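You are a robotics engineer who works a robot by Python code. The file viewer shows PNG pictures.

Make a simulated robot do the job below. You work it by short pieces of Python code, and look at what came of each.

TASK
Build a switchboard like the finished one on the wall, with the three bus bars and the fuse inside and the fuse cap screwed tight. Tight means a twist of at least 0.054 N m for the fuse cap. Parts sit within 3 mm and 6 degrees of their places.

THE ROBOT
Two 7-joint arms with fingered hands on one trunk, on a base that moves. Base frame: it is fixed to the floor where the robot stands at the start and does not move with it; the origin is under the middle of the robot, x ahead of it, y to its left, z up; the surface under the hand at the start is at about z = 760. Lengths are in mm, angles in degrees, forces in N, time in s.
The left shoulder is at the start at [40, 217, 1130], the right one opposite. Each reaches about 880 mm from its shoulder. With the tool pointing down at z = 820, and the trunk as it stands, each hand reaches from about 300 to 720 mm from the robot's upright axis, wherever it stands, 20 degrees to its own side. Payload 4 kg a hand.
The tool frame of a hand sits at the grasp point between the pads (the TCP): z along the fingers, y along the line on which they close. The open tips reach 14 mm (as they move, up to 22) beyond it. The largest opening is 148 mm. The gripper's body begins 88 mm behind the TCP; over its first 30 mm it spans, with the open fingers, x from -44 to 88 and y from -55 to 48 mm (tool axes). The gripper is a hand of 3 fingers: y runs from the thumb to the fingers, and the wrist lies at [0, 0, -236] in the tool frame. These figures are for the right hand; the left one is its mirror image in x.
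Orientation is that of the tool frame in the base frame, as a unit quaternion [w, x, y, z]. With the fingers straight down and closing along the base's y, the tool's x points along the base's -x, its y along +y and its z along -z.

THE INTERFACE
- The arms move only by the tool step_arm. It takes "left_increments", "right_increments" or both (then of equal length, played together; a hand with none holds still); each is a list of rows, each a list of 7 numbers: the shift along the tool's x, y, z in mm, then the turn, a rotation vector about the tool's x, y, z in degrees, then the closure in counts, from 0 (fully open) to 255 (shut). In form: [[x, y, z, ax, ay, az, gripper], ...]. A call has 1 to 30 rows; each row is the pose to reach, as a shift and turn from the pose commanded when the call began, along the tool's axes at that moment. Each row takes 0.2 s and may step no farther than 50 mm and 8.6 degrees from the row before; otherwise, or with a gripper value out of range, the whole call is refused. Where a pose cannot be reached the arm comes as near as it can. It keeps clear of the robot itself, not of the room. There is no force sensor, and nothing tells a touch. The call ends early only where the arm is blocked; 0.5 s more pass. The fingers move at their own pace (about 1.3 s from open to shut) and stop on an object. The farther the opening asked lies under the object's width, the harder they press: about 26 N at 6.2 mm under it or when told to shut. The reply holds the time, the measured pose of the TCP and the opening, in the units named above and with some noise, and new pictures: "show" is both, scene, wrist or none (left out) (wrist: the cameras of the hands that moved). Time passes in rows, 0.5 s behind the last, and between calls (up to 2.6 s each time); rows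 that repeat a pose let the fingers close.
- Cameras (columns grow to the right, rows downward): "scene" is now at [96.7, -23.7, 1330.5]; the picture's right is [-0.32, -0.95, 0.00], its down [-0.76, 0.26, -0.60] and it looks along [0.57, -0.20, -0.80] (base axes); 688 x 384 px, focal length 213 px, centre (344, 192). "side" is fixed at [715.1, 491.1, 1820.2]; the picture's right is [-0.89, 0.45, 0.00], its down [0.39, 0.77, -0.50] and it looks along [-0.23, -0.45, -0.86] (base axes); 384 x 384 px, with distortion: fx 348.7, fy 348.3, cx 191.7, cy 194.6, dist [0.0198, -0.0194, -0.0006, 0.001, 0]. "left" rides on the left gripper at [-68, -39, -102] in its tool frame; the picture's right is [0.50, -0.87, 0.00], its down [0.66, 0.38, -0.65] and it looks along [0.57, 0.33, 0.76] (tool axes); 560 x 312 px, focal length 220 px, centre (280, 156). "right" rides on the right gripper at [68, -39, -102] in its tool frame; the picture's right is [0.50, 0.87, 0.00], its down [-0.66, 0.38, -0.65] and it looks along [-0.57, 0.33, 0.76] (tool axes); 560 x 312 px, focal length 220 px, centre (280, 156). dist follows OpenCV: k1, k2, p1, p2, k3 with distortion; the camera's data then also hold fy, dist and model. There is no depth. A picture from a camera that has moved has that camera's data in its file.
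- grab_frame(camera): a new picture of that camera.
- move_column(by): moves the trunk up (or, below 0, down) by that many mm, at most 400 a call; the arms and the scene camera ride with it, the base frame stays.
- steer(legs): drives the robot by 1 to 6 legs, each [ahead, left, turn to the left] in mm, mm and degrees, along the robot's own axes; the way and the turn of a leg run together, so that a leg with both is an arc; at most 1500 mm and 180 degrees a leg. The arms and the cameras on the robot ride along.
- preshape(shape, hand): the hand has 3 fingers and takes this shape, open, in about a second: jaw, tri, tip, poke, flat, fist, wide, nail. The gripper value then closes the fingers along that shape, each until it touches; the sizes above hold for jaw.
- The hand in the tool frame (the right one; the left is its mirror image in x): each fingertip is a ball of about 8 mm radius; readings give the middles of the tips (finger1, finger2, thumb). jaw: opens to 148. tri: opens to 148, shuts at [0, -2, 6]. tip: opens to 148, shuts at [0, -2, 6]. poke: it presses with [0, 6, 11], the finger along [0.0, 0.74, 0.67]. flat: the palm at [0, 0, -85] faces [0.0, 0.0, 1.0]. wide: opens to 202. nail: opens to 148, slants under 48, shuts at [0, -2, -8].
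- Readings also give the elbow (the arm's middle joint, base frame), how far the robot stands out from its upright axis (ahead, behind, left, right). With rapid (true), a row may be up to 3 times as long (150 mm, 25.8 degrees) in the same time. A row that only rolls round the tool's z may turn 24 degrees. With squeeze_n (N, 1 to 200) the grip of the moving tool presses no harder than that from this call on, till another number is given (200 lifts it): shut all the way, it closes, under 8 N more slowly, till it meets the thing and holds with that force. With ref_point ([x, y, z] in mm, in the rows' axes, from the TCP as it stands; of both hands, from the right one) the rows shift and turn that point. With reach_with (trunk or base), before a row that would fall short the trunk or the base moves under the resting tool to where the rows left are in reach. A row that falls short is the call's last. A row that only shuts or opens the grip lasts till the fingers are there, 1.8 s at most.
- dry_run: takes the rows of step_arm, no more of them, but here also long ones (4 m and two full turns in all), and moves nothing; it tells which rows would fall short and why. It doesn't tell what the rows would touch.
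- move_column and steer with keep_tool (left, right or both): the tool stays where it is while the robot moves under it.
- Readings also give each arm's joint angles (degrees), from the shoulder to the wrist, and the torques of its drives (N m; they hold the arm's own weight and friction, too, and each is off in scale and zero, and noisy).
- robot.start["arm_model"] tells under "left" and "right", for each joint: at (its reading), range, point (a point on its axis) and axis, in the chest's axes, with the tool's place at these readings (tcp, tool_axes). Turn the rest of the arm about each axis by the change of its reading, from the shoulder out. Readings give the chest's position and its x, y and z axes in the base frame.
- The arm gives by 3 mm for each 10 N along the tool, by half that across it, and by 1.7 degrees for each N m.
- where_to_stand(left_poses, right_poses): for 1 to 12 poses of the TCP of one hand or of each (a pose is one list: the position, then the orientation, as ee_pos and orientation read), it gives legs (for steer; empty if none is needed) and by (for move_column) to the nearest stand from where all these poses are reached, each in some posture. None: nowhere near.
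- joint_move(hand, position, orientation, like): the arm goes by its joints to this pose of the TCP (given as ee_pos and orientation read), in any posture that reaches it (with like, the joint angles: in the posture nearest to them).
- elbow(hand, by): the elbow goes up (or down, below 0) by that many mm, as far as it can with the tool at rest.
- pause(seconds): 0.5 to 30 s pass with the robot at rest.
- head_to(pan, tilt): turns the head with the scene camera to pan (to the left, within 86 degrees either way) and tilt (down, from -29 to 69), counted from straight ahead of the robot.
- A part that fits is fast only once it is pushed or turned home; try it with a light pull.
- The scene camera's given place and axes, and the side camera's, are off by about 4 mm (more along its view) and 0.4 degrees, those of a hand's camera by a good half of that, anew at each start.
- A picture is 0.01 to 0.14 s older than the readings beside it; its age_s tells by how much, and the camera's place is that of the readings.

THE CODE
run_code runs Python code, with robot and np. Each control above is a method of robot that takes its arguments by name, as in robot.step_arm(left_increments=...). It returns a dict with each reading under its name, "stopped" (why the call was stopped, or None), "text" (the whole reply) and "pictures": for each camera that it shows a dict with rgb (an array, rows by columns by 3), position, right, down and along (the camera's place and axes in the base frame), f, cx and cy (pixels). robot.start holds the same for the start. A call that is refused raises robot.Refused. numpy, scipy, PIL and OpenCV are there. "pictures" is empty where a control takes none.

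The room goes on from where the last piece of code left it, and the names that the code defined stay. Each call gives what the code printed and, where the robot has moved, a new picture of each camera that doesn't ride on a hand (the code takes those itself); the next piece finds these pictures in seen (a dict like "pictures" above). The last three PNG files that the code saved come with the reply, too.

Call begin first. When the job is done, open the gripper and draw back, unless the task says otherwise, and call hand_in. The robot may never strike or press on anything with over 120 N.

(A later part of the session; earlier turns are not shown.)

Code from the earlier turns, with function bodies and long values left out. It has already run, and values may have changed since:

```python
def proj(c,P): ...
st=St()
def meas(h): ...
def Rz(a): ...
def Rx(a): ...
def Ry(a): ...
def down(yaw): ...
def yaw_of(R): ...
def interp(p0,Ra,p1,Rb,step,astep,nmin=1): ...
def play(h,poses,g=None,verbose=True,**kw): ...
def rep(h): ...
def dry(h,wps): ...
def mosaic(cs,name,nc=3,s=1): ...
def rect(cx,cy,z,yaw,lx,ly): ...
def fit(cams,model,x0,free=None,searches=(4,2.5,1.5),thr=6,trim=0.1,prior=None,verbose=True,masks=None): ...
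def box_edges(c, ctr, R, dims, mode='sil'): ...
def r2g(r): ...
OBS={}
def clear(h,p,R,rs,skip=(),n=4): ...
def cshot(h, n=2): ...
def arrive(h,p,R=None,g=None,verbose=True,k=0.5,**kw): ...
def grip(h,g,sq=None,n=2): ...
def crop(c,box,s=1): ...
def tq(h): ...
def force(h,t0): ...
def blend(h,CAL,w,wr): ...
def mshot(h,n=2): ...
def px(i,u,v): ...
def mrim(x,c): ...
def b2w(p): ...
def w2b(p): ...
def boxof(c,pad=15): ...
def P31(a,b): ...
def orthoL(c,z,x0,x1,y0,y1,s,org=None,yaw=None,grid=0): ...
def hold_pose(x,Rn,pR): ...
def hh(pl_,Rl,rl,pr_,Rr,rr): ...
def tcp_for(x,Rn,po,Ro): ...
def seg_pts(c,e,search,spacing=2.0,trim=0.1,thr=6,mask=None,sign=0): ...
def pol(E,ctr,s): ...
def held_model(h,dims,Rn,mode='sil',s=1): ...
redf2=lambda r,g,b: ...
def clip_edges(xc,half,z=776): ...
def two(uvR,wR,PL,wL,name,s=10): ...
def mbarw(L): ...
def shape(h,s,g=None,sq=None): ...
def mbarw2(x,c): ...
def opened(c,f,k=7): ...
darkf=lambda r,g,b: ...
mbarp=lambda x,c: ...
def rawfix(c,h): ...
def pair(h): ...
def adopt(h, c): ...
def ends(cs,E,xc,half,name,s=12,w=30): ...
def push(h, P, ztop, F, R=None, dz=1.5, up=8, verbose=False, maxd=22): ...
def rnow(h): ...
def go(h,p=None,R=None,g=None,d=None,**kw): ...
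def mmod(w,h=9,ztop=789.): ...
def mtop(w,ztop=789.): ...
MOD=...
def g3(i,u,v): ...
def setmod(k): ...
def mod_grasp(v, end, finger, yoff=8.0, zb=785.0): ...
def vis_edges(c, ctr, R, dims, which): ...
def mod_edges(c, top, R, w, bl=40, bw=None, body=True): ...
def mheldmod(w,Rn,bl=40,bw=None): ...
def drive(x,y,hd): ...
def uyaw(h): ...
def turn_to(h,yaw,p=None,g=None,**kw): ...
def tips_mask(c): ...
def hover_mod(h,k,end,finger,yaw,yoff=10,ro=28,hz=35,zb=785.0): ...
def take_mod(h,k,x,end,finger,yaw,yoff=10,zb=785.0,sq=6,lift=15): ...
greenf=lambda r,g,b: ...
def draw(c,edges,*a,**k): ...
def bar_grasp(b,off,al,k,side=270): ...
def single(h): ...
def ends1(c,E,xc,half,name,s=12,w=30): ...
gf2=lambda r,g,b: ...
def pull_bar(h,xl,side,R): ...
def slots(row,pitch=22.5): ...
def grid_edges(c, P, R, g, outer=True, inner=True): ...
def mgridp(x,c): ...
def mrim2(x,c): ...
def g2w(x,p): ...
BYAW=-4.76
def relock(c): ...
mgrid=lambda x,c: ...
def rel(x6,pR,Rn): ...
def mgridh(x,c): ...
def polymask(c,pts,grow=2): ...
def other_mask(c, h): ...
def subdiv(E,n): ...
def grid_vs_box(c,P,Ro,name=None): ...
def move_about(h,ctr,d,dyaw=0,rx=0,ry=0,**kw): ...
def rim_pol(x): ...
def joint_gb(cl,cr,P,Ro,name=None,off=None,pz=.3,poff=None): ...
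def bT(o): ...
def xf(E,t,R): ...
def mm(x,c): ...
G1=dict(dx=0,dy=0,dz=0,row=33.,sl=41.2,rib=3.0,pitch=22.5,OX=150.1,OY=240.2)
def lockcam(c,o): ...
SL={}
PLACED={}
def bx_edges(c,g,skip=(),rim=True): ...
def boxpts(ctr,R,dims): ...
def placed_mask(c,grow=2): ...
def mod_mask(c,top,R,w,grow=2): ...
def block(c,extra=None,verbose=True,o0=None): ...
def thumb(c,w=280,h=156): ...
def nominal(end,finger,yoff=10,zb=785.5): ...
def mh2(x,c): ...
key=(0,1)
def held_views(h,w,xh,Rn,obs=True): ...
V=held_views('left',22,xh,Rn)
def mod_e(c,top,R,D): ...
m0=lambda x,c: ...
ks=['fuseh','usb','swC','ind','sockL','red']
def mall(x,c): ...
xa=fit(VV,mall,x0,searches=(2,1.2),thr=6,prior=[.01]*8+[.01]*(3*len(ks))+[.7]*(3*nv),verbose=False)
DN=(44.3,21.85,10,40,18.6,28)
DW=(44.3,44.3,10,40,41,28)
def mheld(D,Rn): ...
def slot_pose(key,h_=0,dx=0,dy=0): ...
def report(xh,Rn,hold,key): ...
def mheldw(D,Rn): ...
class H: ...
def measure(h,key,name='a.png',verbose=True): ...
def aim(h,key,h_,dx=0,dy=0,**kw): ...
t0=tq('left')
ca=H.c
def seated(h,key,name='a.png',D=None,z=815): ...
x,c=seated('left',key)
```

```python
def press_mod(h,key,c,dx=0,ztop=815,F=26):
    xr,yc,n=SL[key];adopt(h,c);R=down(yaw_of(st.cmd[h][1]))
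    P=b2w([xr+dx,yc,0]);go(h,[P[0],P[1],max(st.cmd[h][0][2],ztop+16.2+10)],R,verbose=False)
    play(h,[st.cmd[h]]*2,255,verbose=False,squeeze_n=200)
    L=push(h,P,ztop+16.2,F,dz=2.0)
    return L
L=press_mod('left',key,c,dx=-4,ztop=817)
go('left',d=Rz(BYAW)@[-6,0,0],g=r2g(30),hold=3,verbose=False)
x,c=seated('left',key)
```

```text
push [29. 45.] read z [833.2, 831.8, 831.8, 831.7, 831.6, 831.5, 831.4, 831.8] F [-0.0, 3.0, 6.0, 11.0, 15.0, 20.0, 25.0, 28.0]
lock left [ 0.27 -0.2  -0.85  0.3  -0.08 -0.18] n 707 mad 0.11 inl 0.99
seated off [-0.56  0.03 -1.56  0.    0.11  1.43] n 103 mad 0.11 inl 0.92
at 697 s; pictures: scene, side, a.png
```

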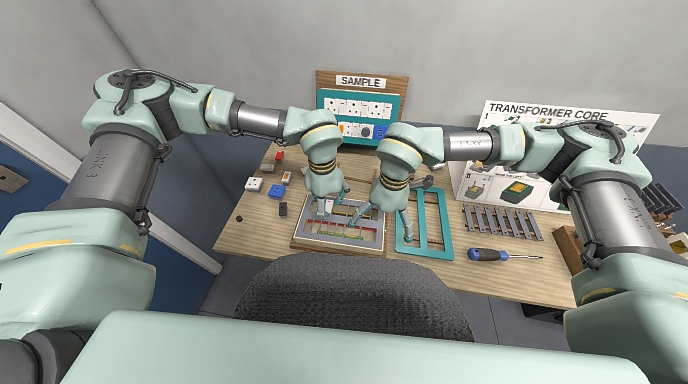

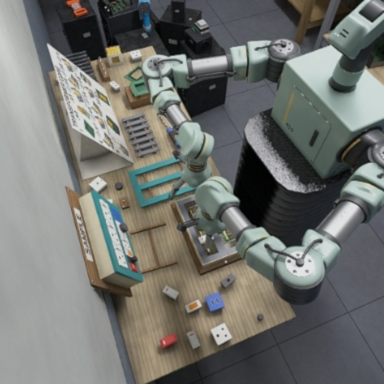

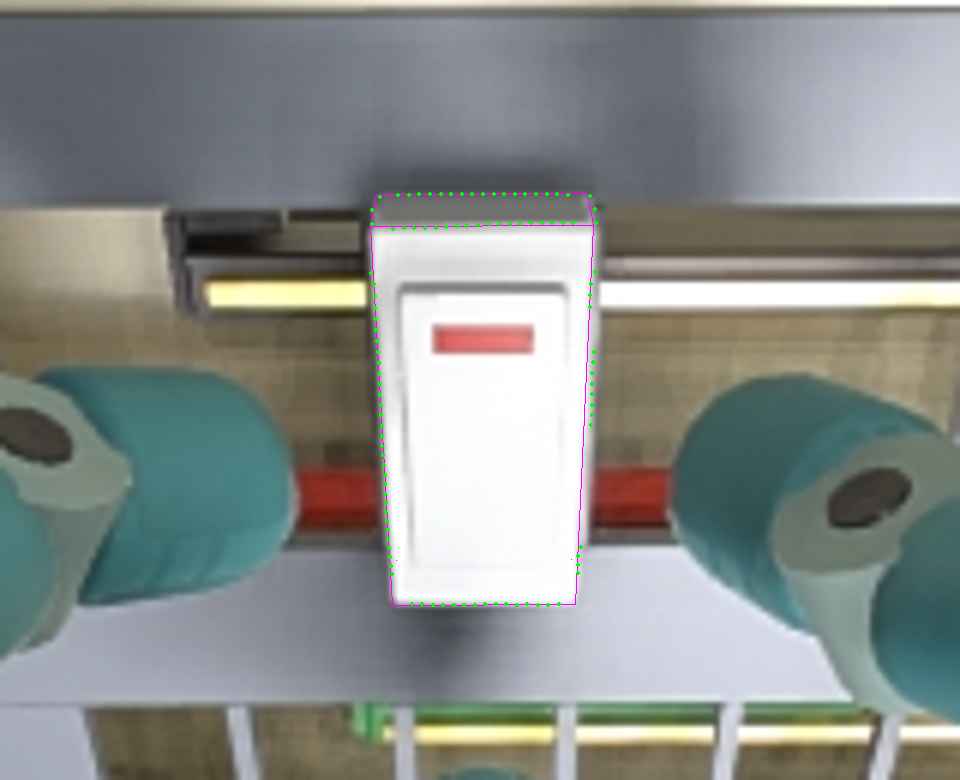

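```python
adopt('left',c)
P=b2w([33,45,0]);p,yw=mod_grasp([P[0],P[1],BYAW],-1,1,10,814.3)
go('left',p+[0,0,10],down(yw),verbose=False);go('left',p,step=5,hold=1,verbose=False)
grip('left',255,6,n=3);t0=tq('left');ca=cshot('left')
for k in range(3):
    go('left',d=[0,0,1.5],verbose=False);print(meas('left')[0],force('left',t0))
cb=cshot('left')
mosaic([crop(k,(200,40,360,190),4) for k in(ca,cb)],'a.png',2,1)
go('left',d=[0,0,-3.5],verbose=False);grip('left',r2g(30),None,n=2);go('left',d=[0,0,20],hold=1,verbose=False)
x,c=seated('left',key,'b.png',z=814)
```

```text
left grip 255 w 23.2 tips [[-17.4, 10.5, 6.1], [15.1, 9.8, 6.9], [0.1, -20.9, 6.5]]
[472.5 126.4 820.7] [-0.53 -0.24 -2.83]
[472.4 126.4 821. ] [ 1.23 -0.96 -7.21]
[471.7 126.8 821.7] [ 1.62 -0.9  -9.59]
left grip 179.1891891891892 w 45.1 tips [[-24.4, 14.7, 6.3], [29.4, 17.3, 7.1], [-0.4, -29.8, 5.9]]
lock left [ 0.75  0.19  0.43  0.28 -0.05  0.26] n 675 mad 0.10 inl 0.99
seated off [-0.5  -0.05 -1.49 -0.17 -0.07  1.43] n 100 mad 0.12 inl 0.95
at 705 s; pictures: scene, side, a.png, b.png
```

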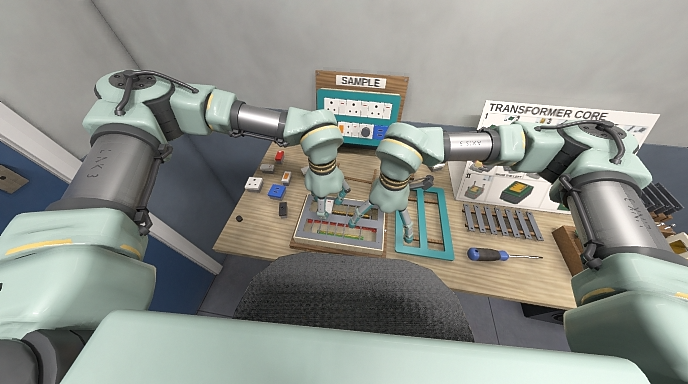

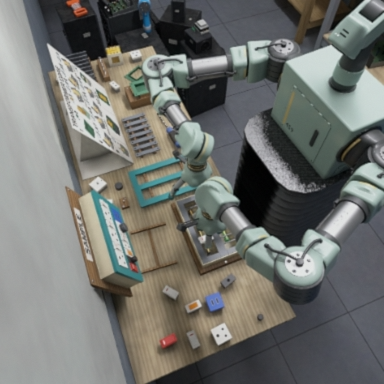

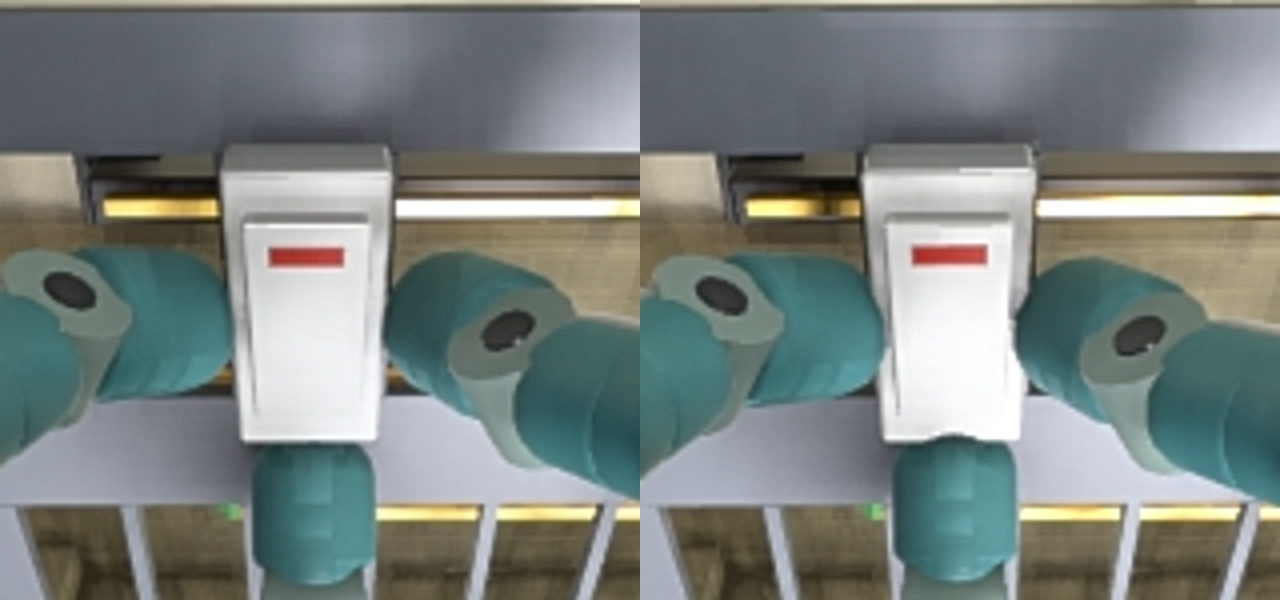

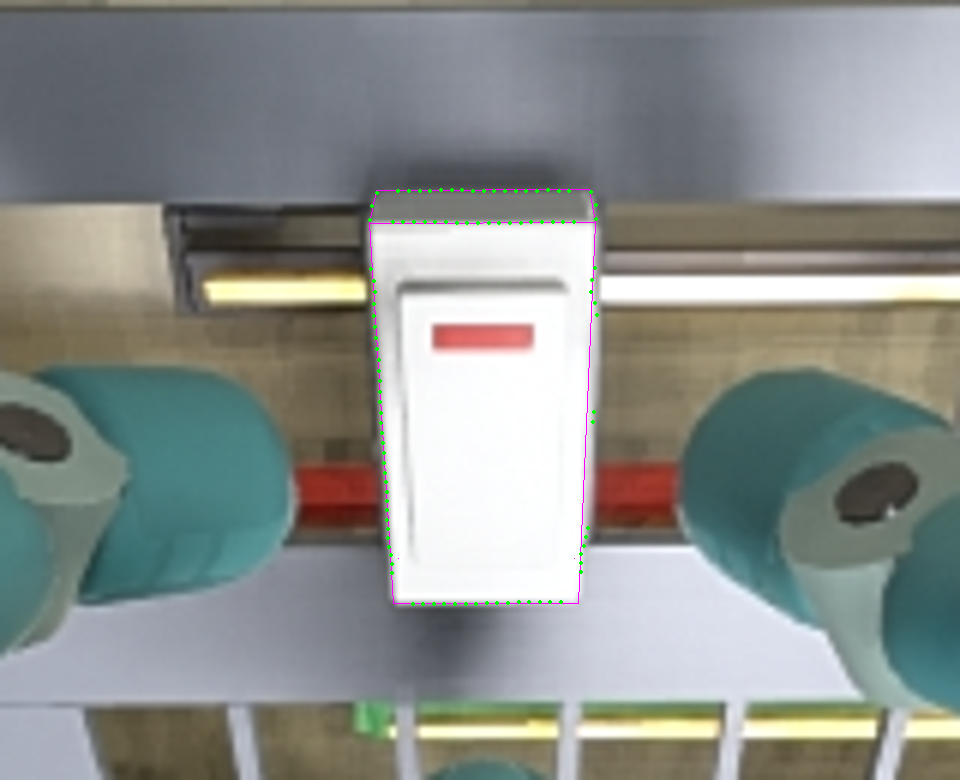

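```python
PLACED[(0,1)]='swC';OBS.pop('swC');MOD.pop('swC')
m=lambda x,c:box_edges(c,b2w([33+x[3],45,805+x[2]/2]),Rz(BYAW),x[:3],'vis')
fit([c],m,[44.3,21.85,9.5,0],free=[0,1,2],searches=(2,1.2),thr=4);fit([c],m,[44.3,21.85,9.5,0],searches=(2,1.2),thr=4)
for j,k in enumerate(ks):
    if k in MOD: MOD[k][:3]=list(xa[8+3*j:11+3*j]);setmod(k)
for k,end in (('swB',-1),('swA',-1),('swA',1),('ind',-1),('red',-1),('fuseh',-1)):
    p,yw=mod_grasp(MOD[k],end,1,10);yw=(yw+100)%360-100
    print(k,end,p,yw,clear('left',p,down(yw),28,skip=[k]),dry('left',[(p+[0,0,60],down(yw)),(p,down(yw))])[:200])
```

```text
fit [44.31 21.74  9.5   0.  ] n 98 mad 0.17 inl 0.98
fit [44.7  21.86  8.88 -0.35] n 98 mad 0.08 inl 0.98
swB -1 [645.77 230.87 791.  ] -27.126415992087516 [(-2.8, 'sample'), (7.7, 'ind'), (49.3, 'usb'), (54.9, 'sboard')] every row is in reach
left fingertips at the last pose, as now bent (base frame): [[675.0, 232.0, 785.0], [630.0, 255.0, 785.0], [632.0, 203.0, 785.0]]
swA -1 [651.01 377.19 791.  ] -62.54089253604343 [(3.7, 'red'), (15.9, 'sockL'), (44.5, 'usb'), (52.7, 'ind')] every row is in reach
left fingertips at the last pose, as now bent (base frame): [[675.0, 361.0, 785.0], [652.0, 405.0, 785.0], [624.0, 362.0, 785.0]]
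swA 1 [650.12 357.21 791.  ] 117.45910746395657 [(14.5, 'red'), (15.5, 'sockL'), (20.5, 'ind'), (55.7, 'swB')] every row is in reach
left fingertips at the last pose, as now bent (base frame): [[625.0, 372.0, 785.0], [648.0, 327.0, 785.0], [676.0, 370.0, 785.0]]
ind -1 [600.14 287.33 791.  ] 28.152668548452084 [(-7.6, 'usb'), (16.1, 'swB'), (23.9, 'swA'), (44.4, 'sockL')] every row is in reach
left fingertips at the last pose, as now bent (base frame): [[615.0, 311.0, 785.0], [571.0, 288.0, 785.0], [614.0, 260.0, 785.0]]
red -1 [699.18 339.02 791.  ] 29.059965004053424 [(-0.6, 'swA'), (18.4, 'wall'), (42.6, 'ind'), (55.5, 'sockL')] every row is in reach
left fingertips at the last pose, as now bent (base frame): [[713.0, 363.0, 785.0], [670.0, 339.0, 785.0], [713.0, 312.0, 785.0]]
fuseh -1 [471.7  264.77 791.  ] 41.521017947742564 [(20.9, 'boxframe'), (21.2, 'wallL'), (21.3, 'boxtop'), (29.5, 'wallB')] every row is in reach
left fingertips at the last pose, as now bent (base frame): [[480.0, 292.0, 785.0], [443.0, 258.0, 785.0], [491.0, 241.0, 785.0]]
at 705 s; pictures: scene, side
```

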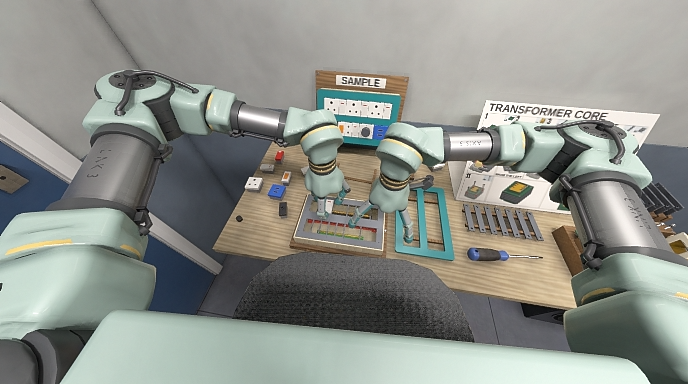

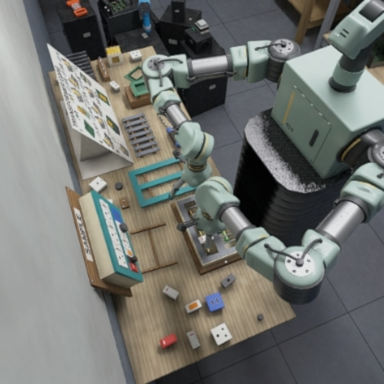

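```python
go('right',[440,-230,900],verbose=False)
go('left',[470,150,880],verbose=False)
turn_to('left',150,[520,200,880])
print(robot.start['arm_model']['left'].keys() if isinstance(robot.start['arm_model']['left'],dict) else 0)
for key in((0,3),(1,4),(1,0),(1,6),(0,0)):
    P=slot_pose(key,0);p,yw=mod_grasp([P[0],P[1],BYAW],1,1,10,830)
    print(key,p,yw,dry('left',[(p+[0,0,30],down(yw)),(p-[0,0,10],down(yw))])[:330])
for k,end in (('swB',1),('ind',1),('red',1)):
    p,yw=mod_grasp(MOD[k],end,1,10);yw=(yw+100)%360-100
    print(k,end,p,yw,clear('left',p,down(yw),28,skip=[k]),dry('left',[(p+[0,0,60],down(yw)),(p,down(yw))])[:40])
```

```text
left t711 p [495.2 173.3 878.9] err [ 0.2 -1.7 -1.1] aerr [ 0.32 -0.01  0.11] yaw 87.7 w 43.8 q [94, 33, -97, 113, -120, 102, 46]
left t713 p [518.4 199.1 880.9] err [-1.6 -0.9  0.9] aerr [ 0.08 -0.14  0.2 ] yaw 150.2 w 43.8 q [88, 36, -89, 108, -127, 110, 97]
dict_keys(['at', 'range', 'point', 'axis', 'slides', 'tcp', 'tool_axes'])
(0, 3) [488.18  58.36 836.  ] 205.24 every row is in reach
left fingertips at the last pose, as now bent (base frame): [[472.0, 33.0, 819.0], [518.0, 55.0, 819.0], [475.0, 84.0, 819.0]]
(1, 4) [424.28  86.26 836.  ] 205.24 every row is in reach
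left fingertips at the last pose, as now bent (base frame): [[408.0, 61.0, 819.0], [454.0, 83.0, 819.0], [411.0, 112.0, 819.0]]
(1, 0) [431.75 175.95 836.  ] 205.24 every row is in reach
left fingertips at the last pose, as now bent (base frame): [[415.0, 151.0, 819.0], [461.0, 172.0, 819.0], [418.0, 202.0, 819.0]]
(1, 6) [417.74   7.78 836.  ] 205.24 every row is in reach
left fingertips at the last pose, as now bent (base frame): [[401.0, -18.0, 819.0], [447.0, 4.0, 819.0], [405.0, 34.0, 819.0]]
(0, 0) [496.59 159.26 836.  ] 205.24 every row is in reach
left fingertips at the last pose, as now bent (base frame): [[480.0, 134.0, 819.0], [526.0, 156.0, 820.0], [483.0, 185.0, 820.0]]
swB 1 [656.63 214.07 791.  ] 152.87358400791248 [(14.0, 'sample'), (41.7, 'ind'), (56.9, 'sboard'), (62.3, 'boxtop')] every row is in reach
left fingertips at
ind 1 [620.13 286.68 791.  ] 208.15266854845208 [(22.2, 'usb'), (27.0, 'swB'), (36.1, 'swA'), (36.6, 'sockL')] every row is in reach
left fingertips at
red 1 [719.18 338.69 791.  ] 209.05996500405342 [(31.4, 'swA'), (38.6, 'wall'), (57.2, 'ind'), (60.8, 'swB')] every row is in reach
left fingertips at
at 713 s; pictures: scene, side
```

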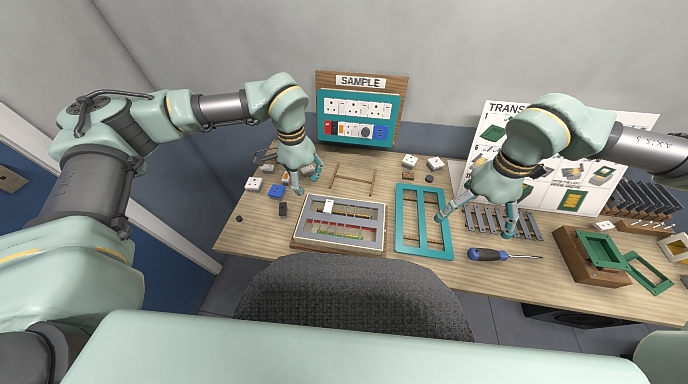

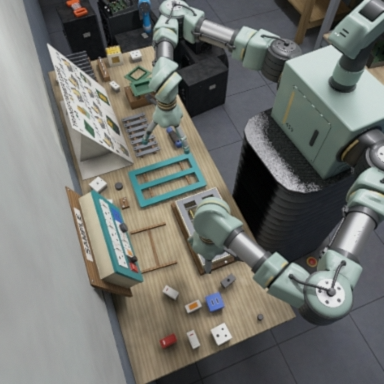

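```python
ZT=787.8
def mtop(w,ztop=ZT): return lambda x,c:rect(x[0],x[1],x[3] if len(x)>3 else ztop,x[2],44.4,21.85 if w<30 else 44.3)
def nominal(end,finger,yoff=10,zb=785.):
    p,yw=mod_grasp([0,0,0],end,finger,yoff,zb);R=down(yw)
    return np.r_[R.T@(np.array([0,0,ZT])-p),0,0,0],R.T
def pathclear(h,p,R,r,skip=()):
    p0,Ra=st.cmd[h];return min(clear(h,pp,RR,r,skip=skip,n=1)[0] for pp,RR in interp(p0,Ra,np.array(p,float),R,15,10))
def pick(h,k,end,finger,yaw,yoff=10,ro=28,zb=785.,sq=6,lift=25,minc=3):
    v=MOD[k];p,yw=mod_grasp(v,end,finger,yoff,zb);yw+=360*round((yaw-yw)/360)
    pc=min(pathclear(h,p+[0,0,35],down(yw),ro,[k]),clear(h,p,down(yw),ro,skip=[k])[0]);print('clearance',pc)
    assert pc[0]>minc
    x,ok,yw=hover_mod(h,k,end,finger,yaw,yoff,ro,zb=zb)
    if not ok: print('NOT OK',x,v);return False
    MOD[k][:3]=list(x)
    return grab(h,k,x,end,finger,yaw,yoff,zb,sq,lift)
def grab(h,k,x,end,finger,yaw,yoff=10,zb=785.,sq=6,lift=25):
    c0,c1=take_mod(h,k,x,end,finger,yaw,yoff,zb,sq,lift);H.c0,H.c1=c0,c1
    xn,H.Rn=nominal(end,finger,yoff,zb);H.D=DN if MOD[k][3]<30 else DW;H.z0=xn[2];H.k=k;H.end=end
    for c in(c0,c1):
        c['hold']=c['tcp'];H.x=fit([c],mheldw(H.D,H.Rn),np.r_[xn,0,0],searches=(4,3,2,1.5,1.2),thr=4,prior=[.1,.1,.5,.3,.05,.1,.3,.3],masks=[None])
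    u,v=proj(c1,hold_pose(H.x,H.Rn,c1['hold'])[0]).astype(int)
    draw(c1,mheldw(H.D,H.Rn)(H.x,c1),6,box=(u-80,v-80,u+80,v+60),pts=fit.pts[0]).save('a.png')
    OBS.pop(k,None);return True
go('left',[600,235,860],g=r2g(28),verbose=False)
pick('left','swB',1,1,153)
```

```text
clearance (6.5, 'sample')
clear [(14.0, 'sample'), (41.7, 'ind'), (56.9, 'sboard'), (62.3, 'boxtop')]
left t716 p [656.7 213.7 825.4] err [ 0.07 -0.37 -0.6 ] aerr [ 0.11 -0.03  0.3 ] yaw 153.2 w 39.4 q [85, 24, -92, 68, -125, 102, 76]
fit [651.49 221.79 -57.3 ] n 90 mad 0.11 inl 0.96
left grip 255 w 20.7 tips [[-16.6, 11.2, 6.0], [16.5, 8.7, 4.9], [0.2, -18.5, 6.4]]
[[-16.6, 11.2, 6.0], [15.9, 10.0, 5.5], [0.2, -18.5, 6.4]]
fit [-8.51 -5.68  3.51  0.4  -1.14  0.6  -0.03  0.04] n 152 mad 0.08 inl 0.99
fit [-9.19 -3.23  2.98  0.52 -2.9  -0.37 -0.32  0.33] n 145 mad 0.14 inl 0.90
at 720 s; pictures: scene, side, b.png, a.png
```

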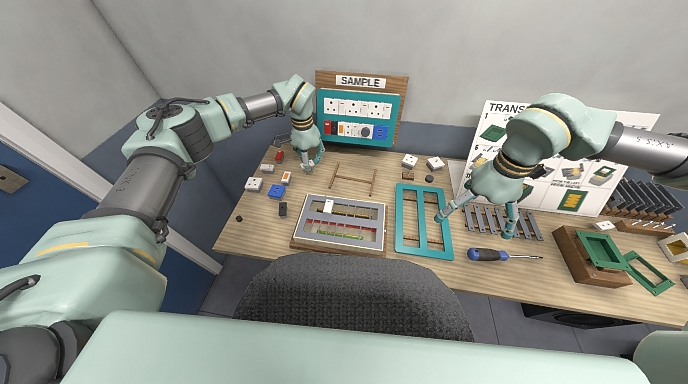

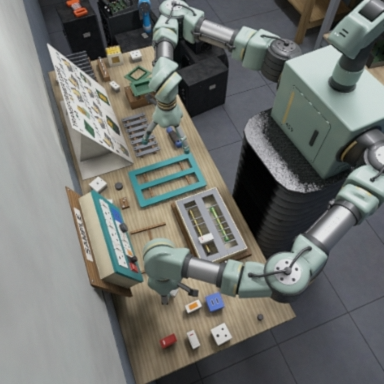

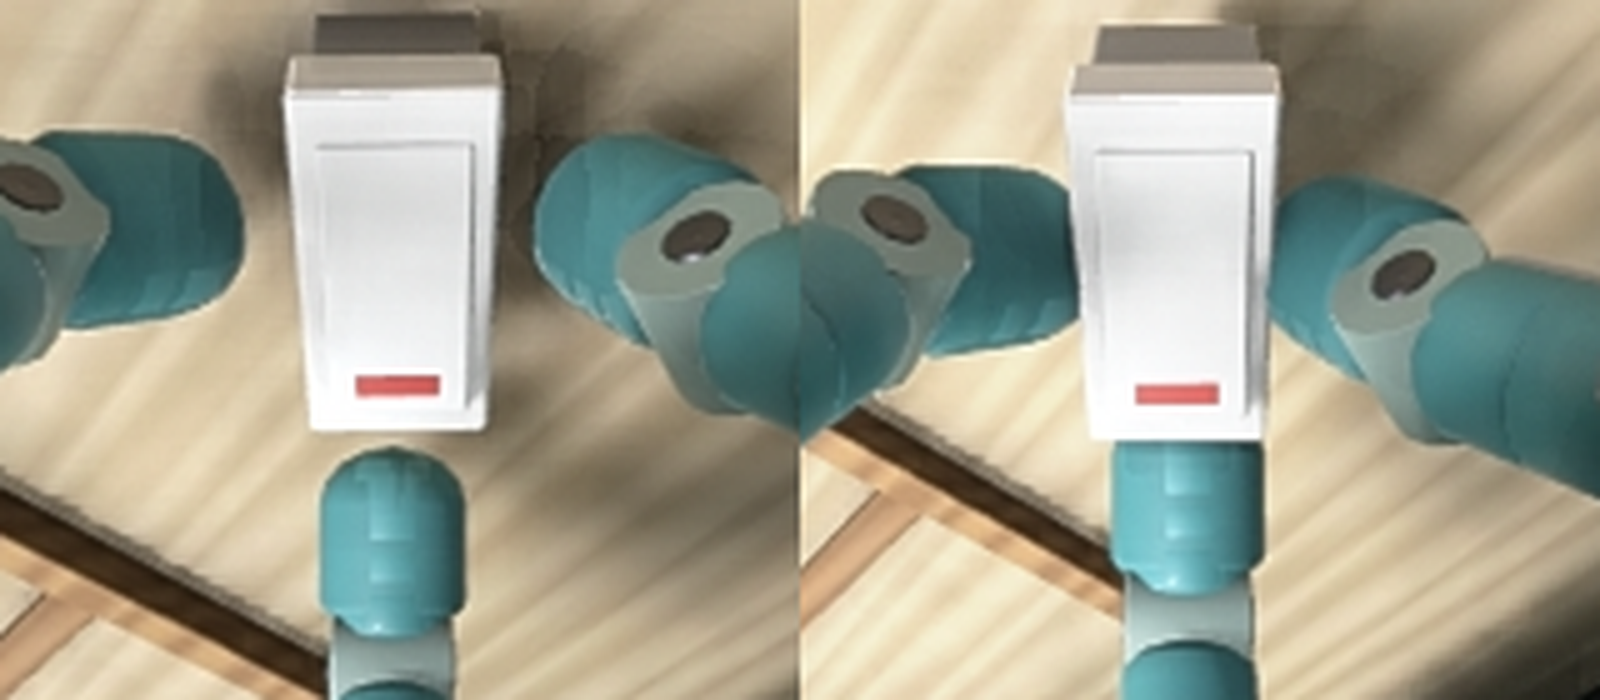

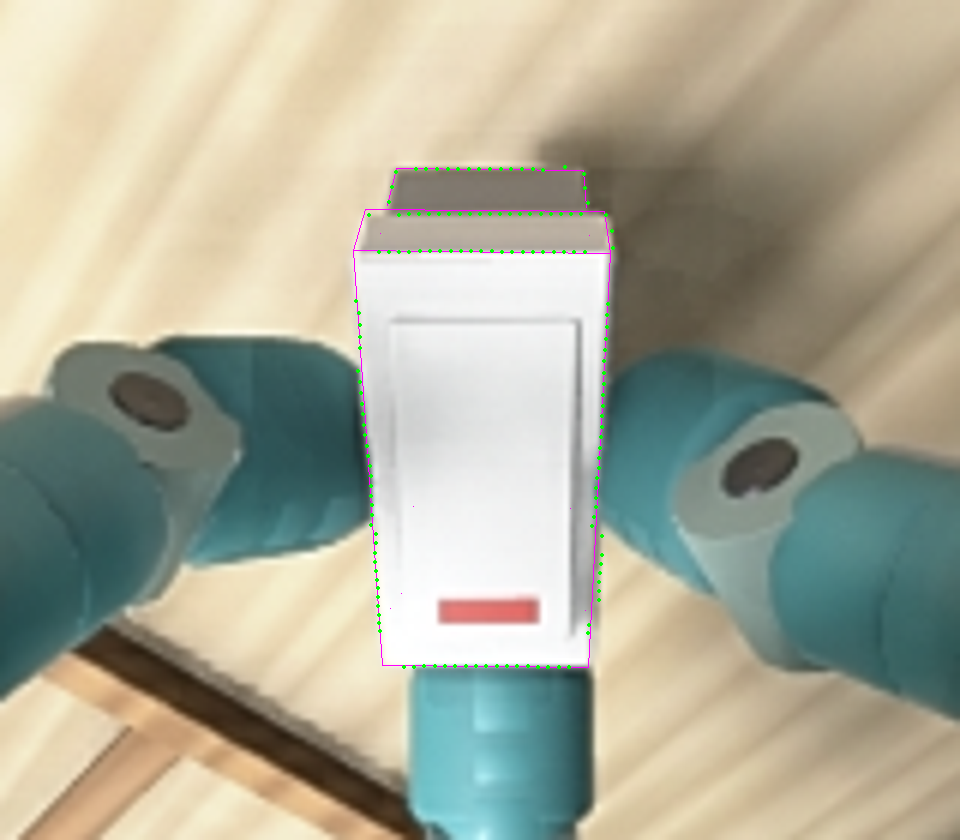

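```python
DN=(44.4,21.85,9.3,40,18.6,28);DW=(44.4,44.3,9.3,40,41,28);H.D=DN
def carry(h,key,yawf,via=None,zc=870,h_=10):
    p0=st.cmd[h][0]
    if via is not None: go(h,via,verbose=False)
    else: go(h,[p0[0],p0[1],max(zc,p0[2])],verbose=False)
    p,R=tcp_for(H.x,H.Rn,slot_pose(key,h_),Rz(BYAW))
    yw=yaw_of(R);yw+=360*round((yawf-yw)/360);assert abs(yw-yawf)<20,(yw,yawf)
    turn_to(h,yw,[p[0],p[1],max(zc,p[2]+5)],verbose=False)
    arrive(h,p,R,verbose=False);rep(h)
def lineup(h,key,bx=0,by=0,h_=2.5,tol=0.3):
    d,e=measure(h,key,None);assert H.inl>0.7 and abs(d[:2]).max()<5 and abs(e).max()<6
    aim(h,key,h_,bx,by);d,e=measure(h,key)
    for k in range(2):
        if abs(d[:2]-[bx,by]).max()<tol+0.3 and abs(e[2])<0.6: break
        aim(h,key,h_,bx,by);d,e=measure(h,key)
    return d,e
key=(0,3)
carry('left',key,205,via=[625,215,835])
d,e=lineup('left',key,bx=0.2)
```

```text
left t725 p [489.4  59.2 845.8] err [ 1.36 -1.06  0.32] aerr [ 0.19  0.1  -0.07] yaw -154.5 w 22.0 q [78, 16, -82, 102, -138, 120, 160]
lock left [ 0.4  -0.51  0.14  0.09  0.09  0.13] n 358 mad 0.08 inl 0.97
fit [-8.99 -2.29  2.75  1.77 -1.37 -0.21 -0.01  0.13] n 151 mad 0.12 inl 0.99
foot off [-0.56  0.35 10.18] rot [ 1.16  1.44 -0.01]
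lock left [-0.05  0.17  0.65 -0.04  0.27 -0.01] n 373 mad 0.09 inl 0.99
fit [-8.92 -2.3   2.88  1.01 -1.6  -0.34  0.11 -0.8 ] n 150 mad 0.17 inl 0.96
foot off [ 0.41 -0.5   1.86] rot [-0.73 -0.5  -0.11]
at 725 s; pictures: scene, side, a.png
```

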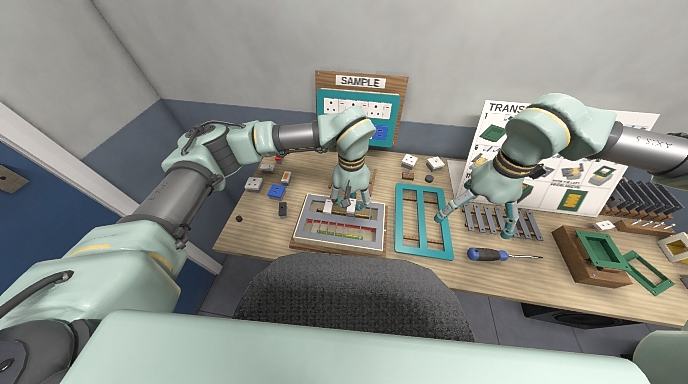

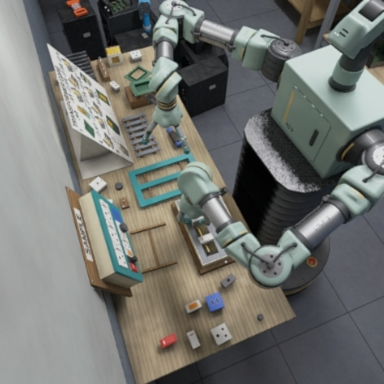

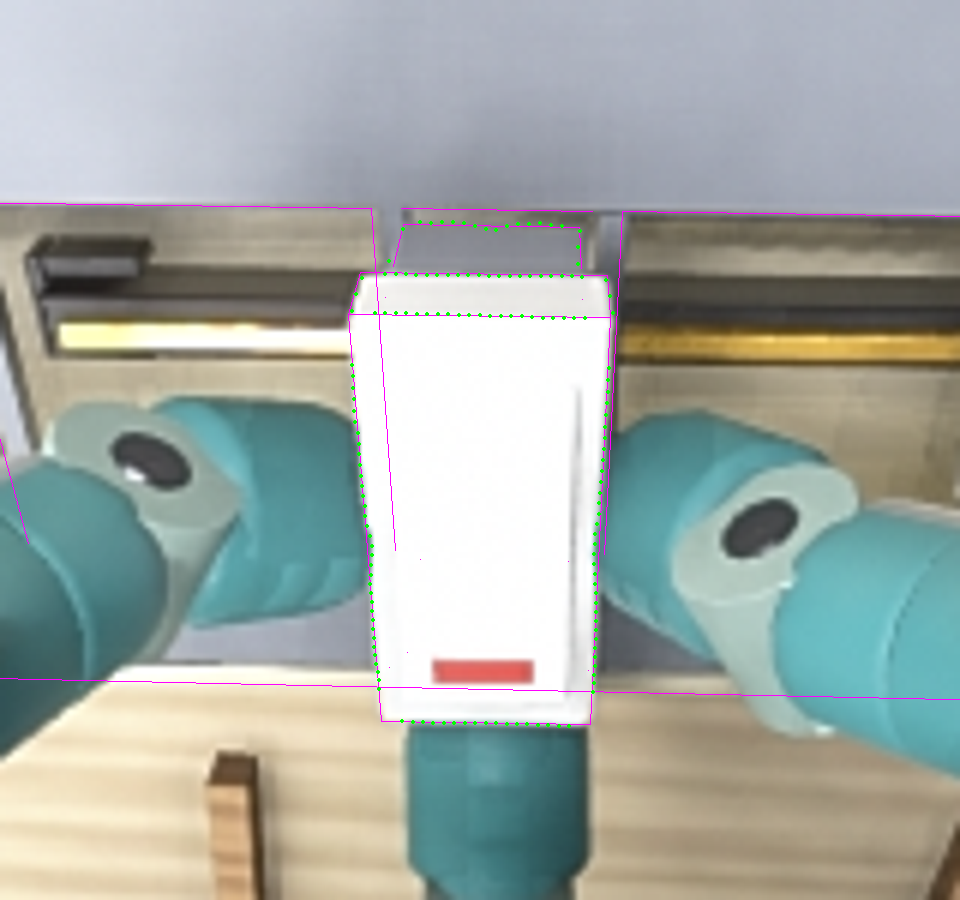

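```python
def flange_px(c):
    # rows of the near and far top edges, column of the middle (pixels, against the model as last fitted)
    top,R=hold_pose(H.x,H.Rn,c['tcp']);out=[]
    for e in (rect(0,0,0,0,H.D[0],H.D[1])):
        E=(top+R@e[0],top+R@e[1]);t,uv,g=seg_pts(c,E,3,thr=4)
        if len(t)<3: out.append(np.nan);continue
        P=proj(c,E[0]+np.outer(t,E[1]-E[0]));a,b=proj(c,E[0]),proj(c,E[1]);k=1 if abs(a[0]-b[0])>abs(a[1]-b[1]) else 0
        out.append(float(np.median((uv-P)[:,k])))
    return np.array(out)
def insert(h,key,bx=0,by=0,to=-6,fmax=3.5):
    aim(h,key,1.2,bx,by,hold=1);t0=tq(h);z=1.2;ims=[cshot(h)];f0=flange_px(ims[0]);ok=True
    while z>to+0.01:
        dz=min(2.4,z-to);z-=dz;go(h,d=[0,0,-dz],verbose=False);F=force(h,t0);c=cshot(h,1);ims.append(c);f=flange_px(c)-f0
        print('h %.1f'%z,'F',F.round(1),'px',f.round(1))
        if F[2]>fmax or np.nanmax(abs(f))>1.6: ok=False;break
    u,v=proj(c,hold_pose(H.x,H.Rn,c['tcp'])[0]).astype(int);wd=40 if H.D[1]<30 else 60
    mosaic([crop(k,(u-wd,v-65,u+wd,v+50),4) for k in ims],'a.png',len(ims),1)
    H.h=z;H.t0=t0;return ok
print(insert('left',key,0.2,-0.2))
```

```text
h -1.2 F [-0.5  0.5  1.1] px [ 0.   0.1 -0.4  0. ]
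h -3.6 F [1.  0.5 2.2] px [0.3 0.2 0.4 0.1]
h -6.0 F [0.7 0.7 1.5] px [ 0.4  0.2 -0.3  0.2]
True
at 728 s; pictures: scene, side, a.png
```

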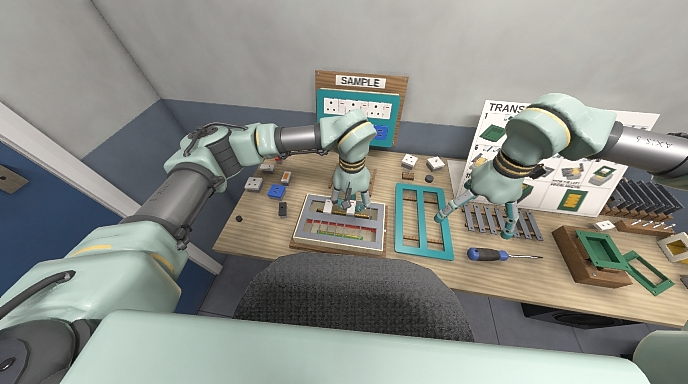

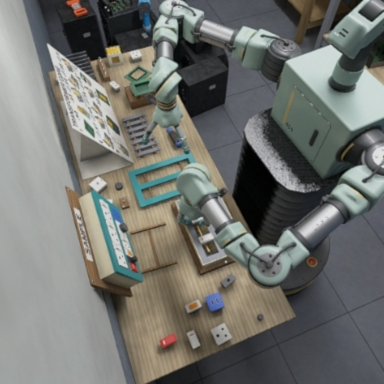

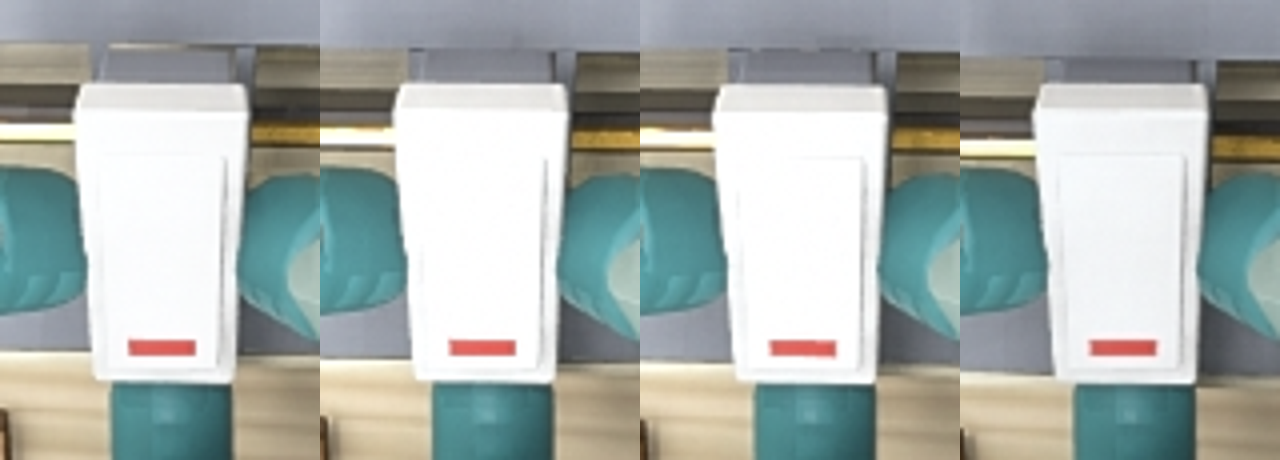

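```python
def seated(h,key,name='a.png',D=None,z=814.3):
    xr,yc,n=SL[key];D=D or (DN if n==1 else DW);c=cshot(h)
    c=block(c,mod_mask(c,b2w([xr,yc,z+1]),Rz(BYAW),D[1],3))
    m=lambda x,c:box_edges(c,b2w(x[:3])-(Rz(BYAW+x[3])@Rx(x[4])@Ry(x[5]))[:,2]*D[2]/2,Rz(BYAW+x[3])@Rx(x[4])@Ry(x[5]),D[:3],'vis')
    x=fit([c],m,np.r_[xr,yc,z,0,0,0],searches=(2.5,1.5,1.2),thr=4,prior=[.1,.1,.1,.1,.5,.3],verbose=False)
    x=x-[xr,yc,814.3,0,0,0];print('seated off',x,'n',fit.n,'mad %.2f inl %.2f'%(fit.mad,fit.inl));seated.ok=fit.inl>0.75 and fit.n>40 and abs(x[2])<1.6 and abs(x[:2]).max()<1.5
    if name:
        u,v=proj(c,b2w([xr,yc,812])).astype(int)
        draw(c,m(x+[xr,yc,814.3,0,0,0],c),5,box=(u-80,max(0,v-70),u+80,v+60),pts=fit.pts[0]).save(name)
    return x,c
def drop(h,key,to=-14.5,ro=28,up=20):
    if to<H.h: go(h,d=[0,0,to-H.h],step=3,hold=1,verbose=False)
    print('F',force(h,H.t0))
    grip(h,r2g(ro),None,n=2)
    go(h,d=[0,0,up+min(0,-14.5-to)],step=8,hold=1,verbose=False)
    return seated(h,key)
def finish(h,key,c,dx=0,ztop=814.3,ro=28,F=26):
    p0=st.cmd[h][0].copy()
    press_mod(h,key,c,dx,ztop,F)
    go(h,[p0[0],p0[1],843],verbose=False);play(h,[st.cmd[h]]*2,r2g(ro),verbose=False)
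    x,c=seated(h,key,'b.png');PLACED[key]=H.k;MOD.pop(H.k,None);return x
x,c=drop('left',key)
if seated.ok: finish('left',key,c,-4,815.4)
```

```text
F [0.34 0.27 1.6 ]
left grip 186.0810810810811 w 41.0 tips [[-23.7, 13.6, 5.5], [26.5, 14.7, 5.9], [0.3, -28.0, 5.2]]
lock left [-0.14  0.05 -0.28  0.32 -0.03  0.07] n 386 mad 0.10 inl 0.99
seated off [-0.19  0.37  0.18 -0.4  -0.38 -0.67] n 117 mad 0.14 inl 0.98
push [ 29. -22.] read z [833.6, 833.4, 833.2, 833.0, 832.9, 832.9, 832.8, 832.7] F [3.0, 6.0, 9.0, 12.0, 17.0, 22.0, 26.0, 30.0]
lock left [ 1.24  0.36  0.39 -0.03  0.06  0.05] n 370 mad 0.10 inl 0.98
seated off [ 0.1   0.54  0.1  -0.45 -0.26 -1.1 ] n 117 mad 0.14 inl 0.99
at 742 s; pictures: scene, side, a.png, b.png
```

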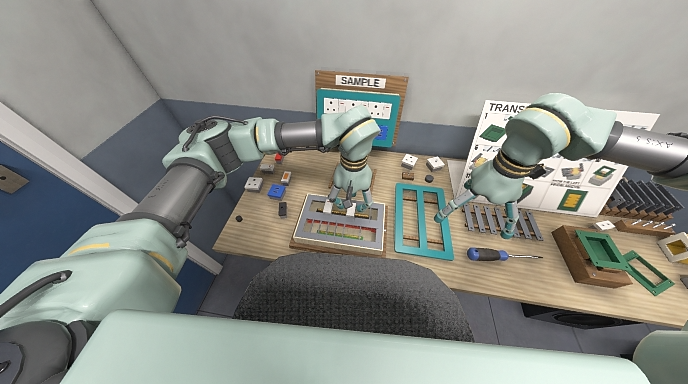

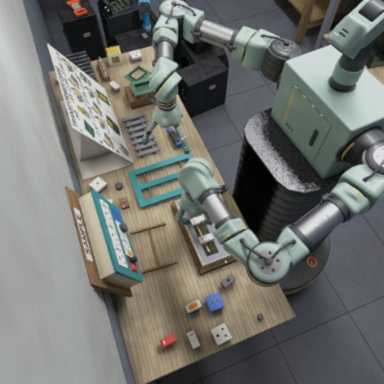

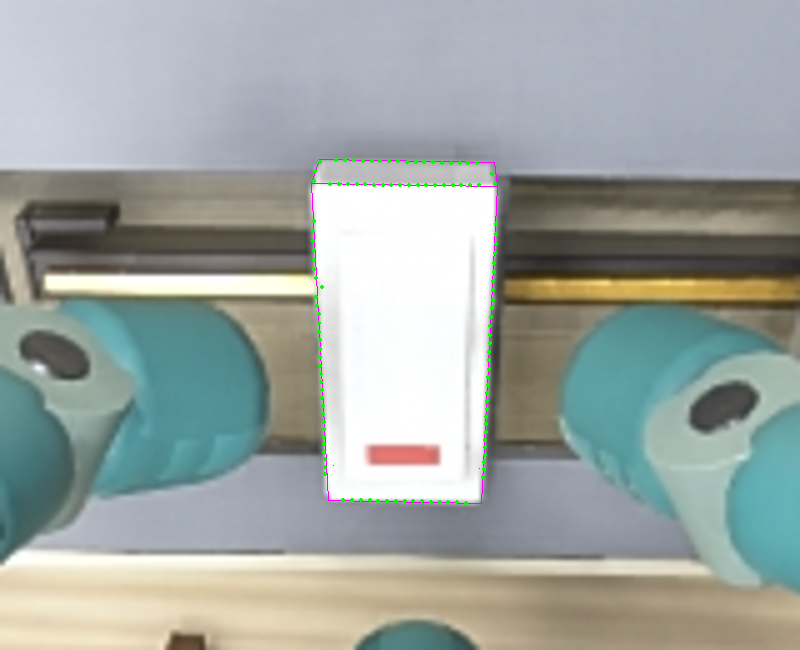

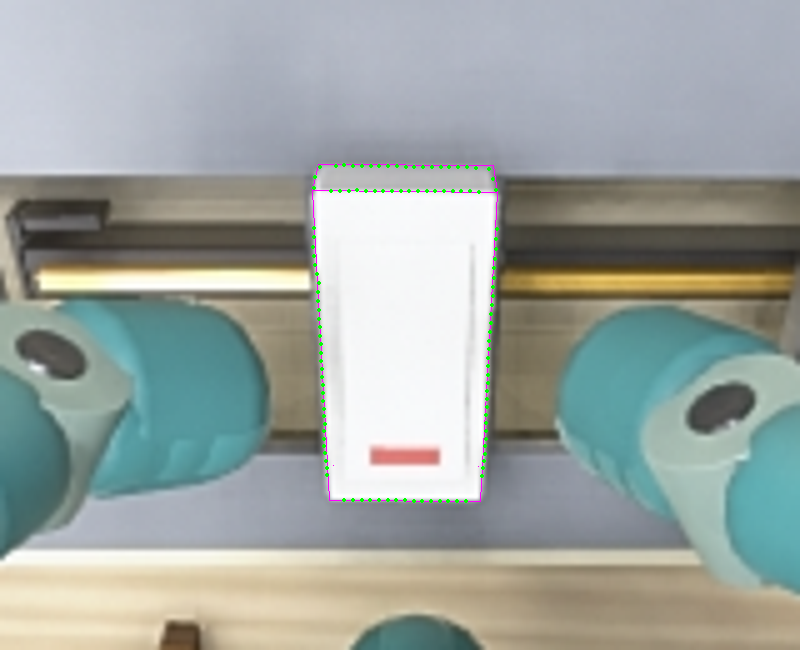

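```python
c=cshot('left');c=block(c)
xr,yc,n=SL[key]
E=box_edges(c,b2w([xr,yc,809.5]),Rz(BYAW),[44.4,21.85,9],'vis')
u,v=proj(c,b2w([xr,yc,812])).astype(int)
A=draw(c,E+xf(bx_edges(c,G1),*bT(np.zeros(6))),11,box=(u-30,v-48,u+30,v+40))
mosaic([A,crop(c,(u-30,v-48,u+30,v+40),11)],'a.png',2,1);print(w2b(c['position']))
```

```text
lock left [ 1.24  0.37  0.4  -0.03  0.07  0.05] n 373 mad 0.10 inl 0.98
[-37.65 -19.69 943.94]
at 742 s; pictures: a.png
```

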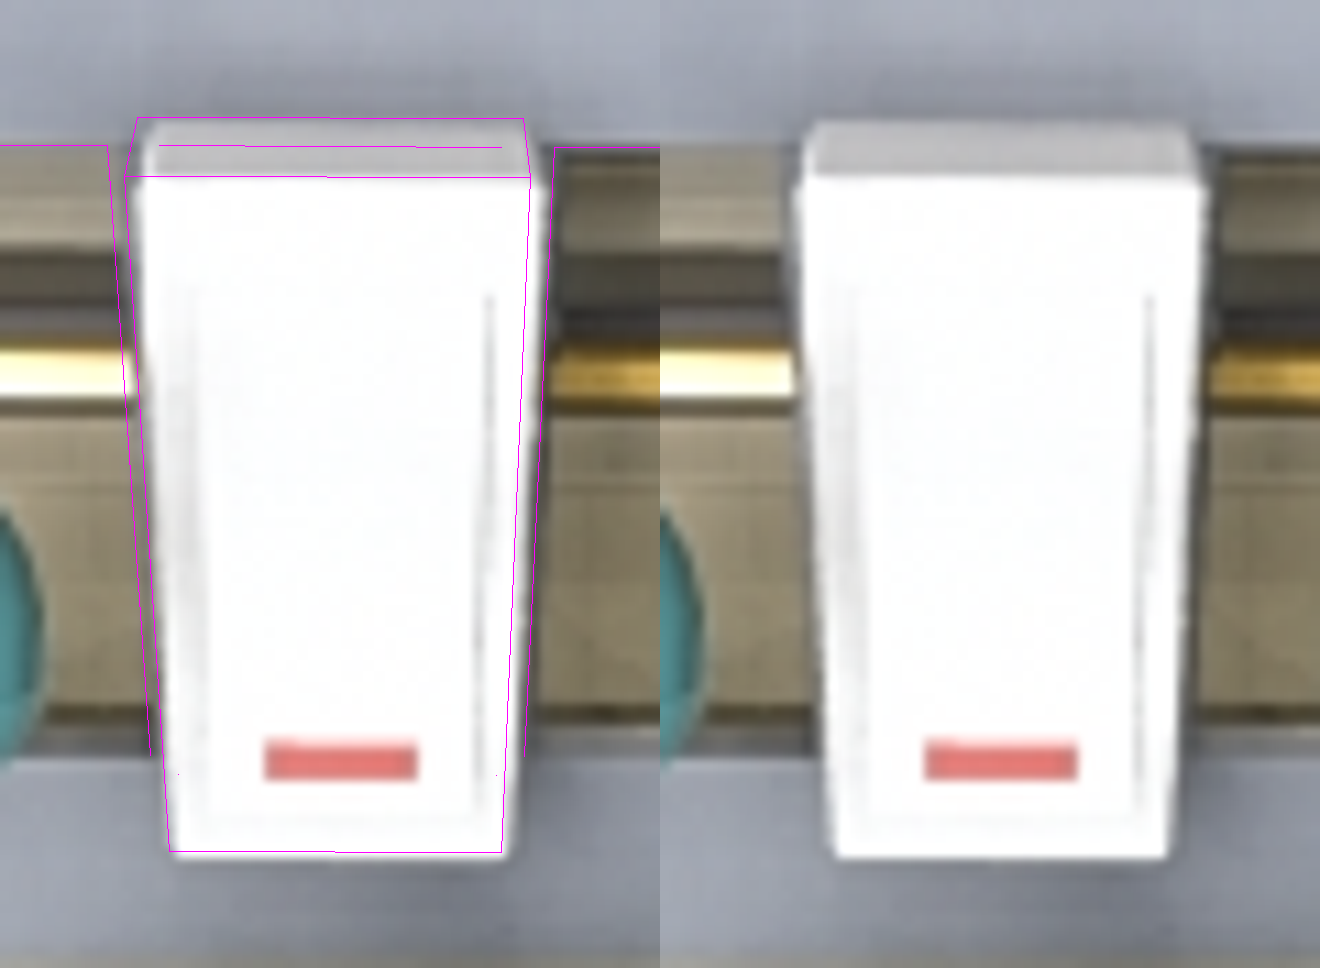

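```python
def pull_mod(h,key,c,end,finger=1,yoff=10,ro=28):
    adopt(h,c);xr,yc,n=SL[key]
    P=b2w([xr,yc,0]);p,yw=mod_grasp([P[0],P[1],BYAW],end,finger,yoff,814.0)
    go(h,p+[0,0,10],down(yw),g=r2g(ro),verbose=False);go(h,p,step=5,hold=1,verbose=False)
    grip(h,255,5,n=3);t0=tq(h);ca=cshot(h)
    for k in range(2):
        go(h,d=[0,0,2],verbose=False);print(meas(h)[0],force(h,t0))
    cb=cshot(h)
    mosaic([crop(k,(200,40,360,190),4) for k in(ca,cb)],'a.png',2,1)
    go(h,d=[0,0,-3],verbose=False);grip(h,r2g(ro),None,n=2);go(h,d=[0,0,20],hold=1,verbose=False)
    return seated(h,key,'b.png')
x,c=pull_mod('left',key,c,1)
```

```text
left grip 255 w 23.6 tips [[-16.8, 10.2, 4.3], [14.0, 8.0, 6.8], [0.4, -21.2, 5.9]]
[490.   57.6 822.4] [-1.51 -0.73 -5.85]
[489.4  56.9 822.5] [-1.86 -0.64 -6.97]
left grip 186.0810810810811 w 40.6 tips [[-23.8, 13.5, 6.1], [26.6, 15.2, 6.2], [0.4, -28.2, 5.8]]
lock left [-1.85 -0.27 -0.6  -0.    0.04 -0.2 ] n 357 mad 0.11 inl 1.00
seated off [ 0.01  0.57  0.35 -0.5  -0.21 -0.64] n 120 mad 0.16 inl 1.00
at 750 s; pictures: scene, side, a.png, b.png
```

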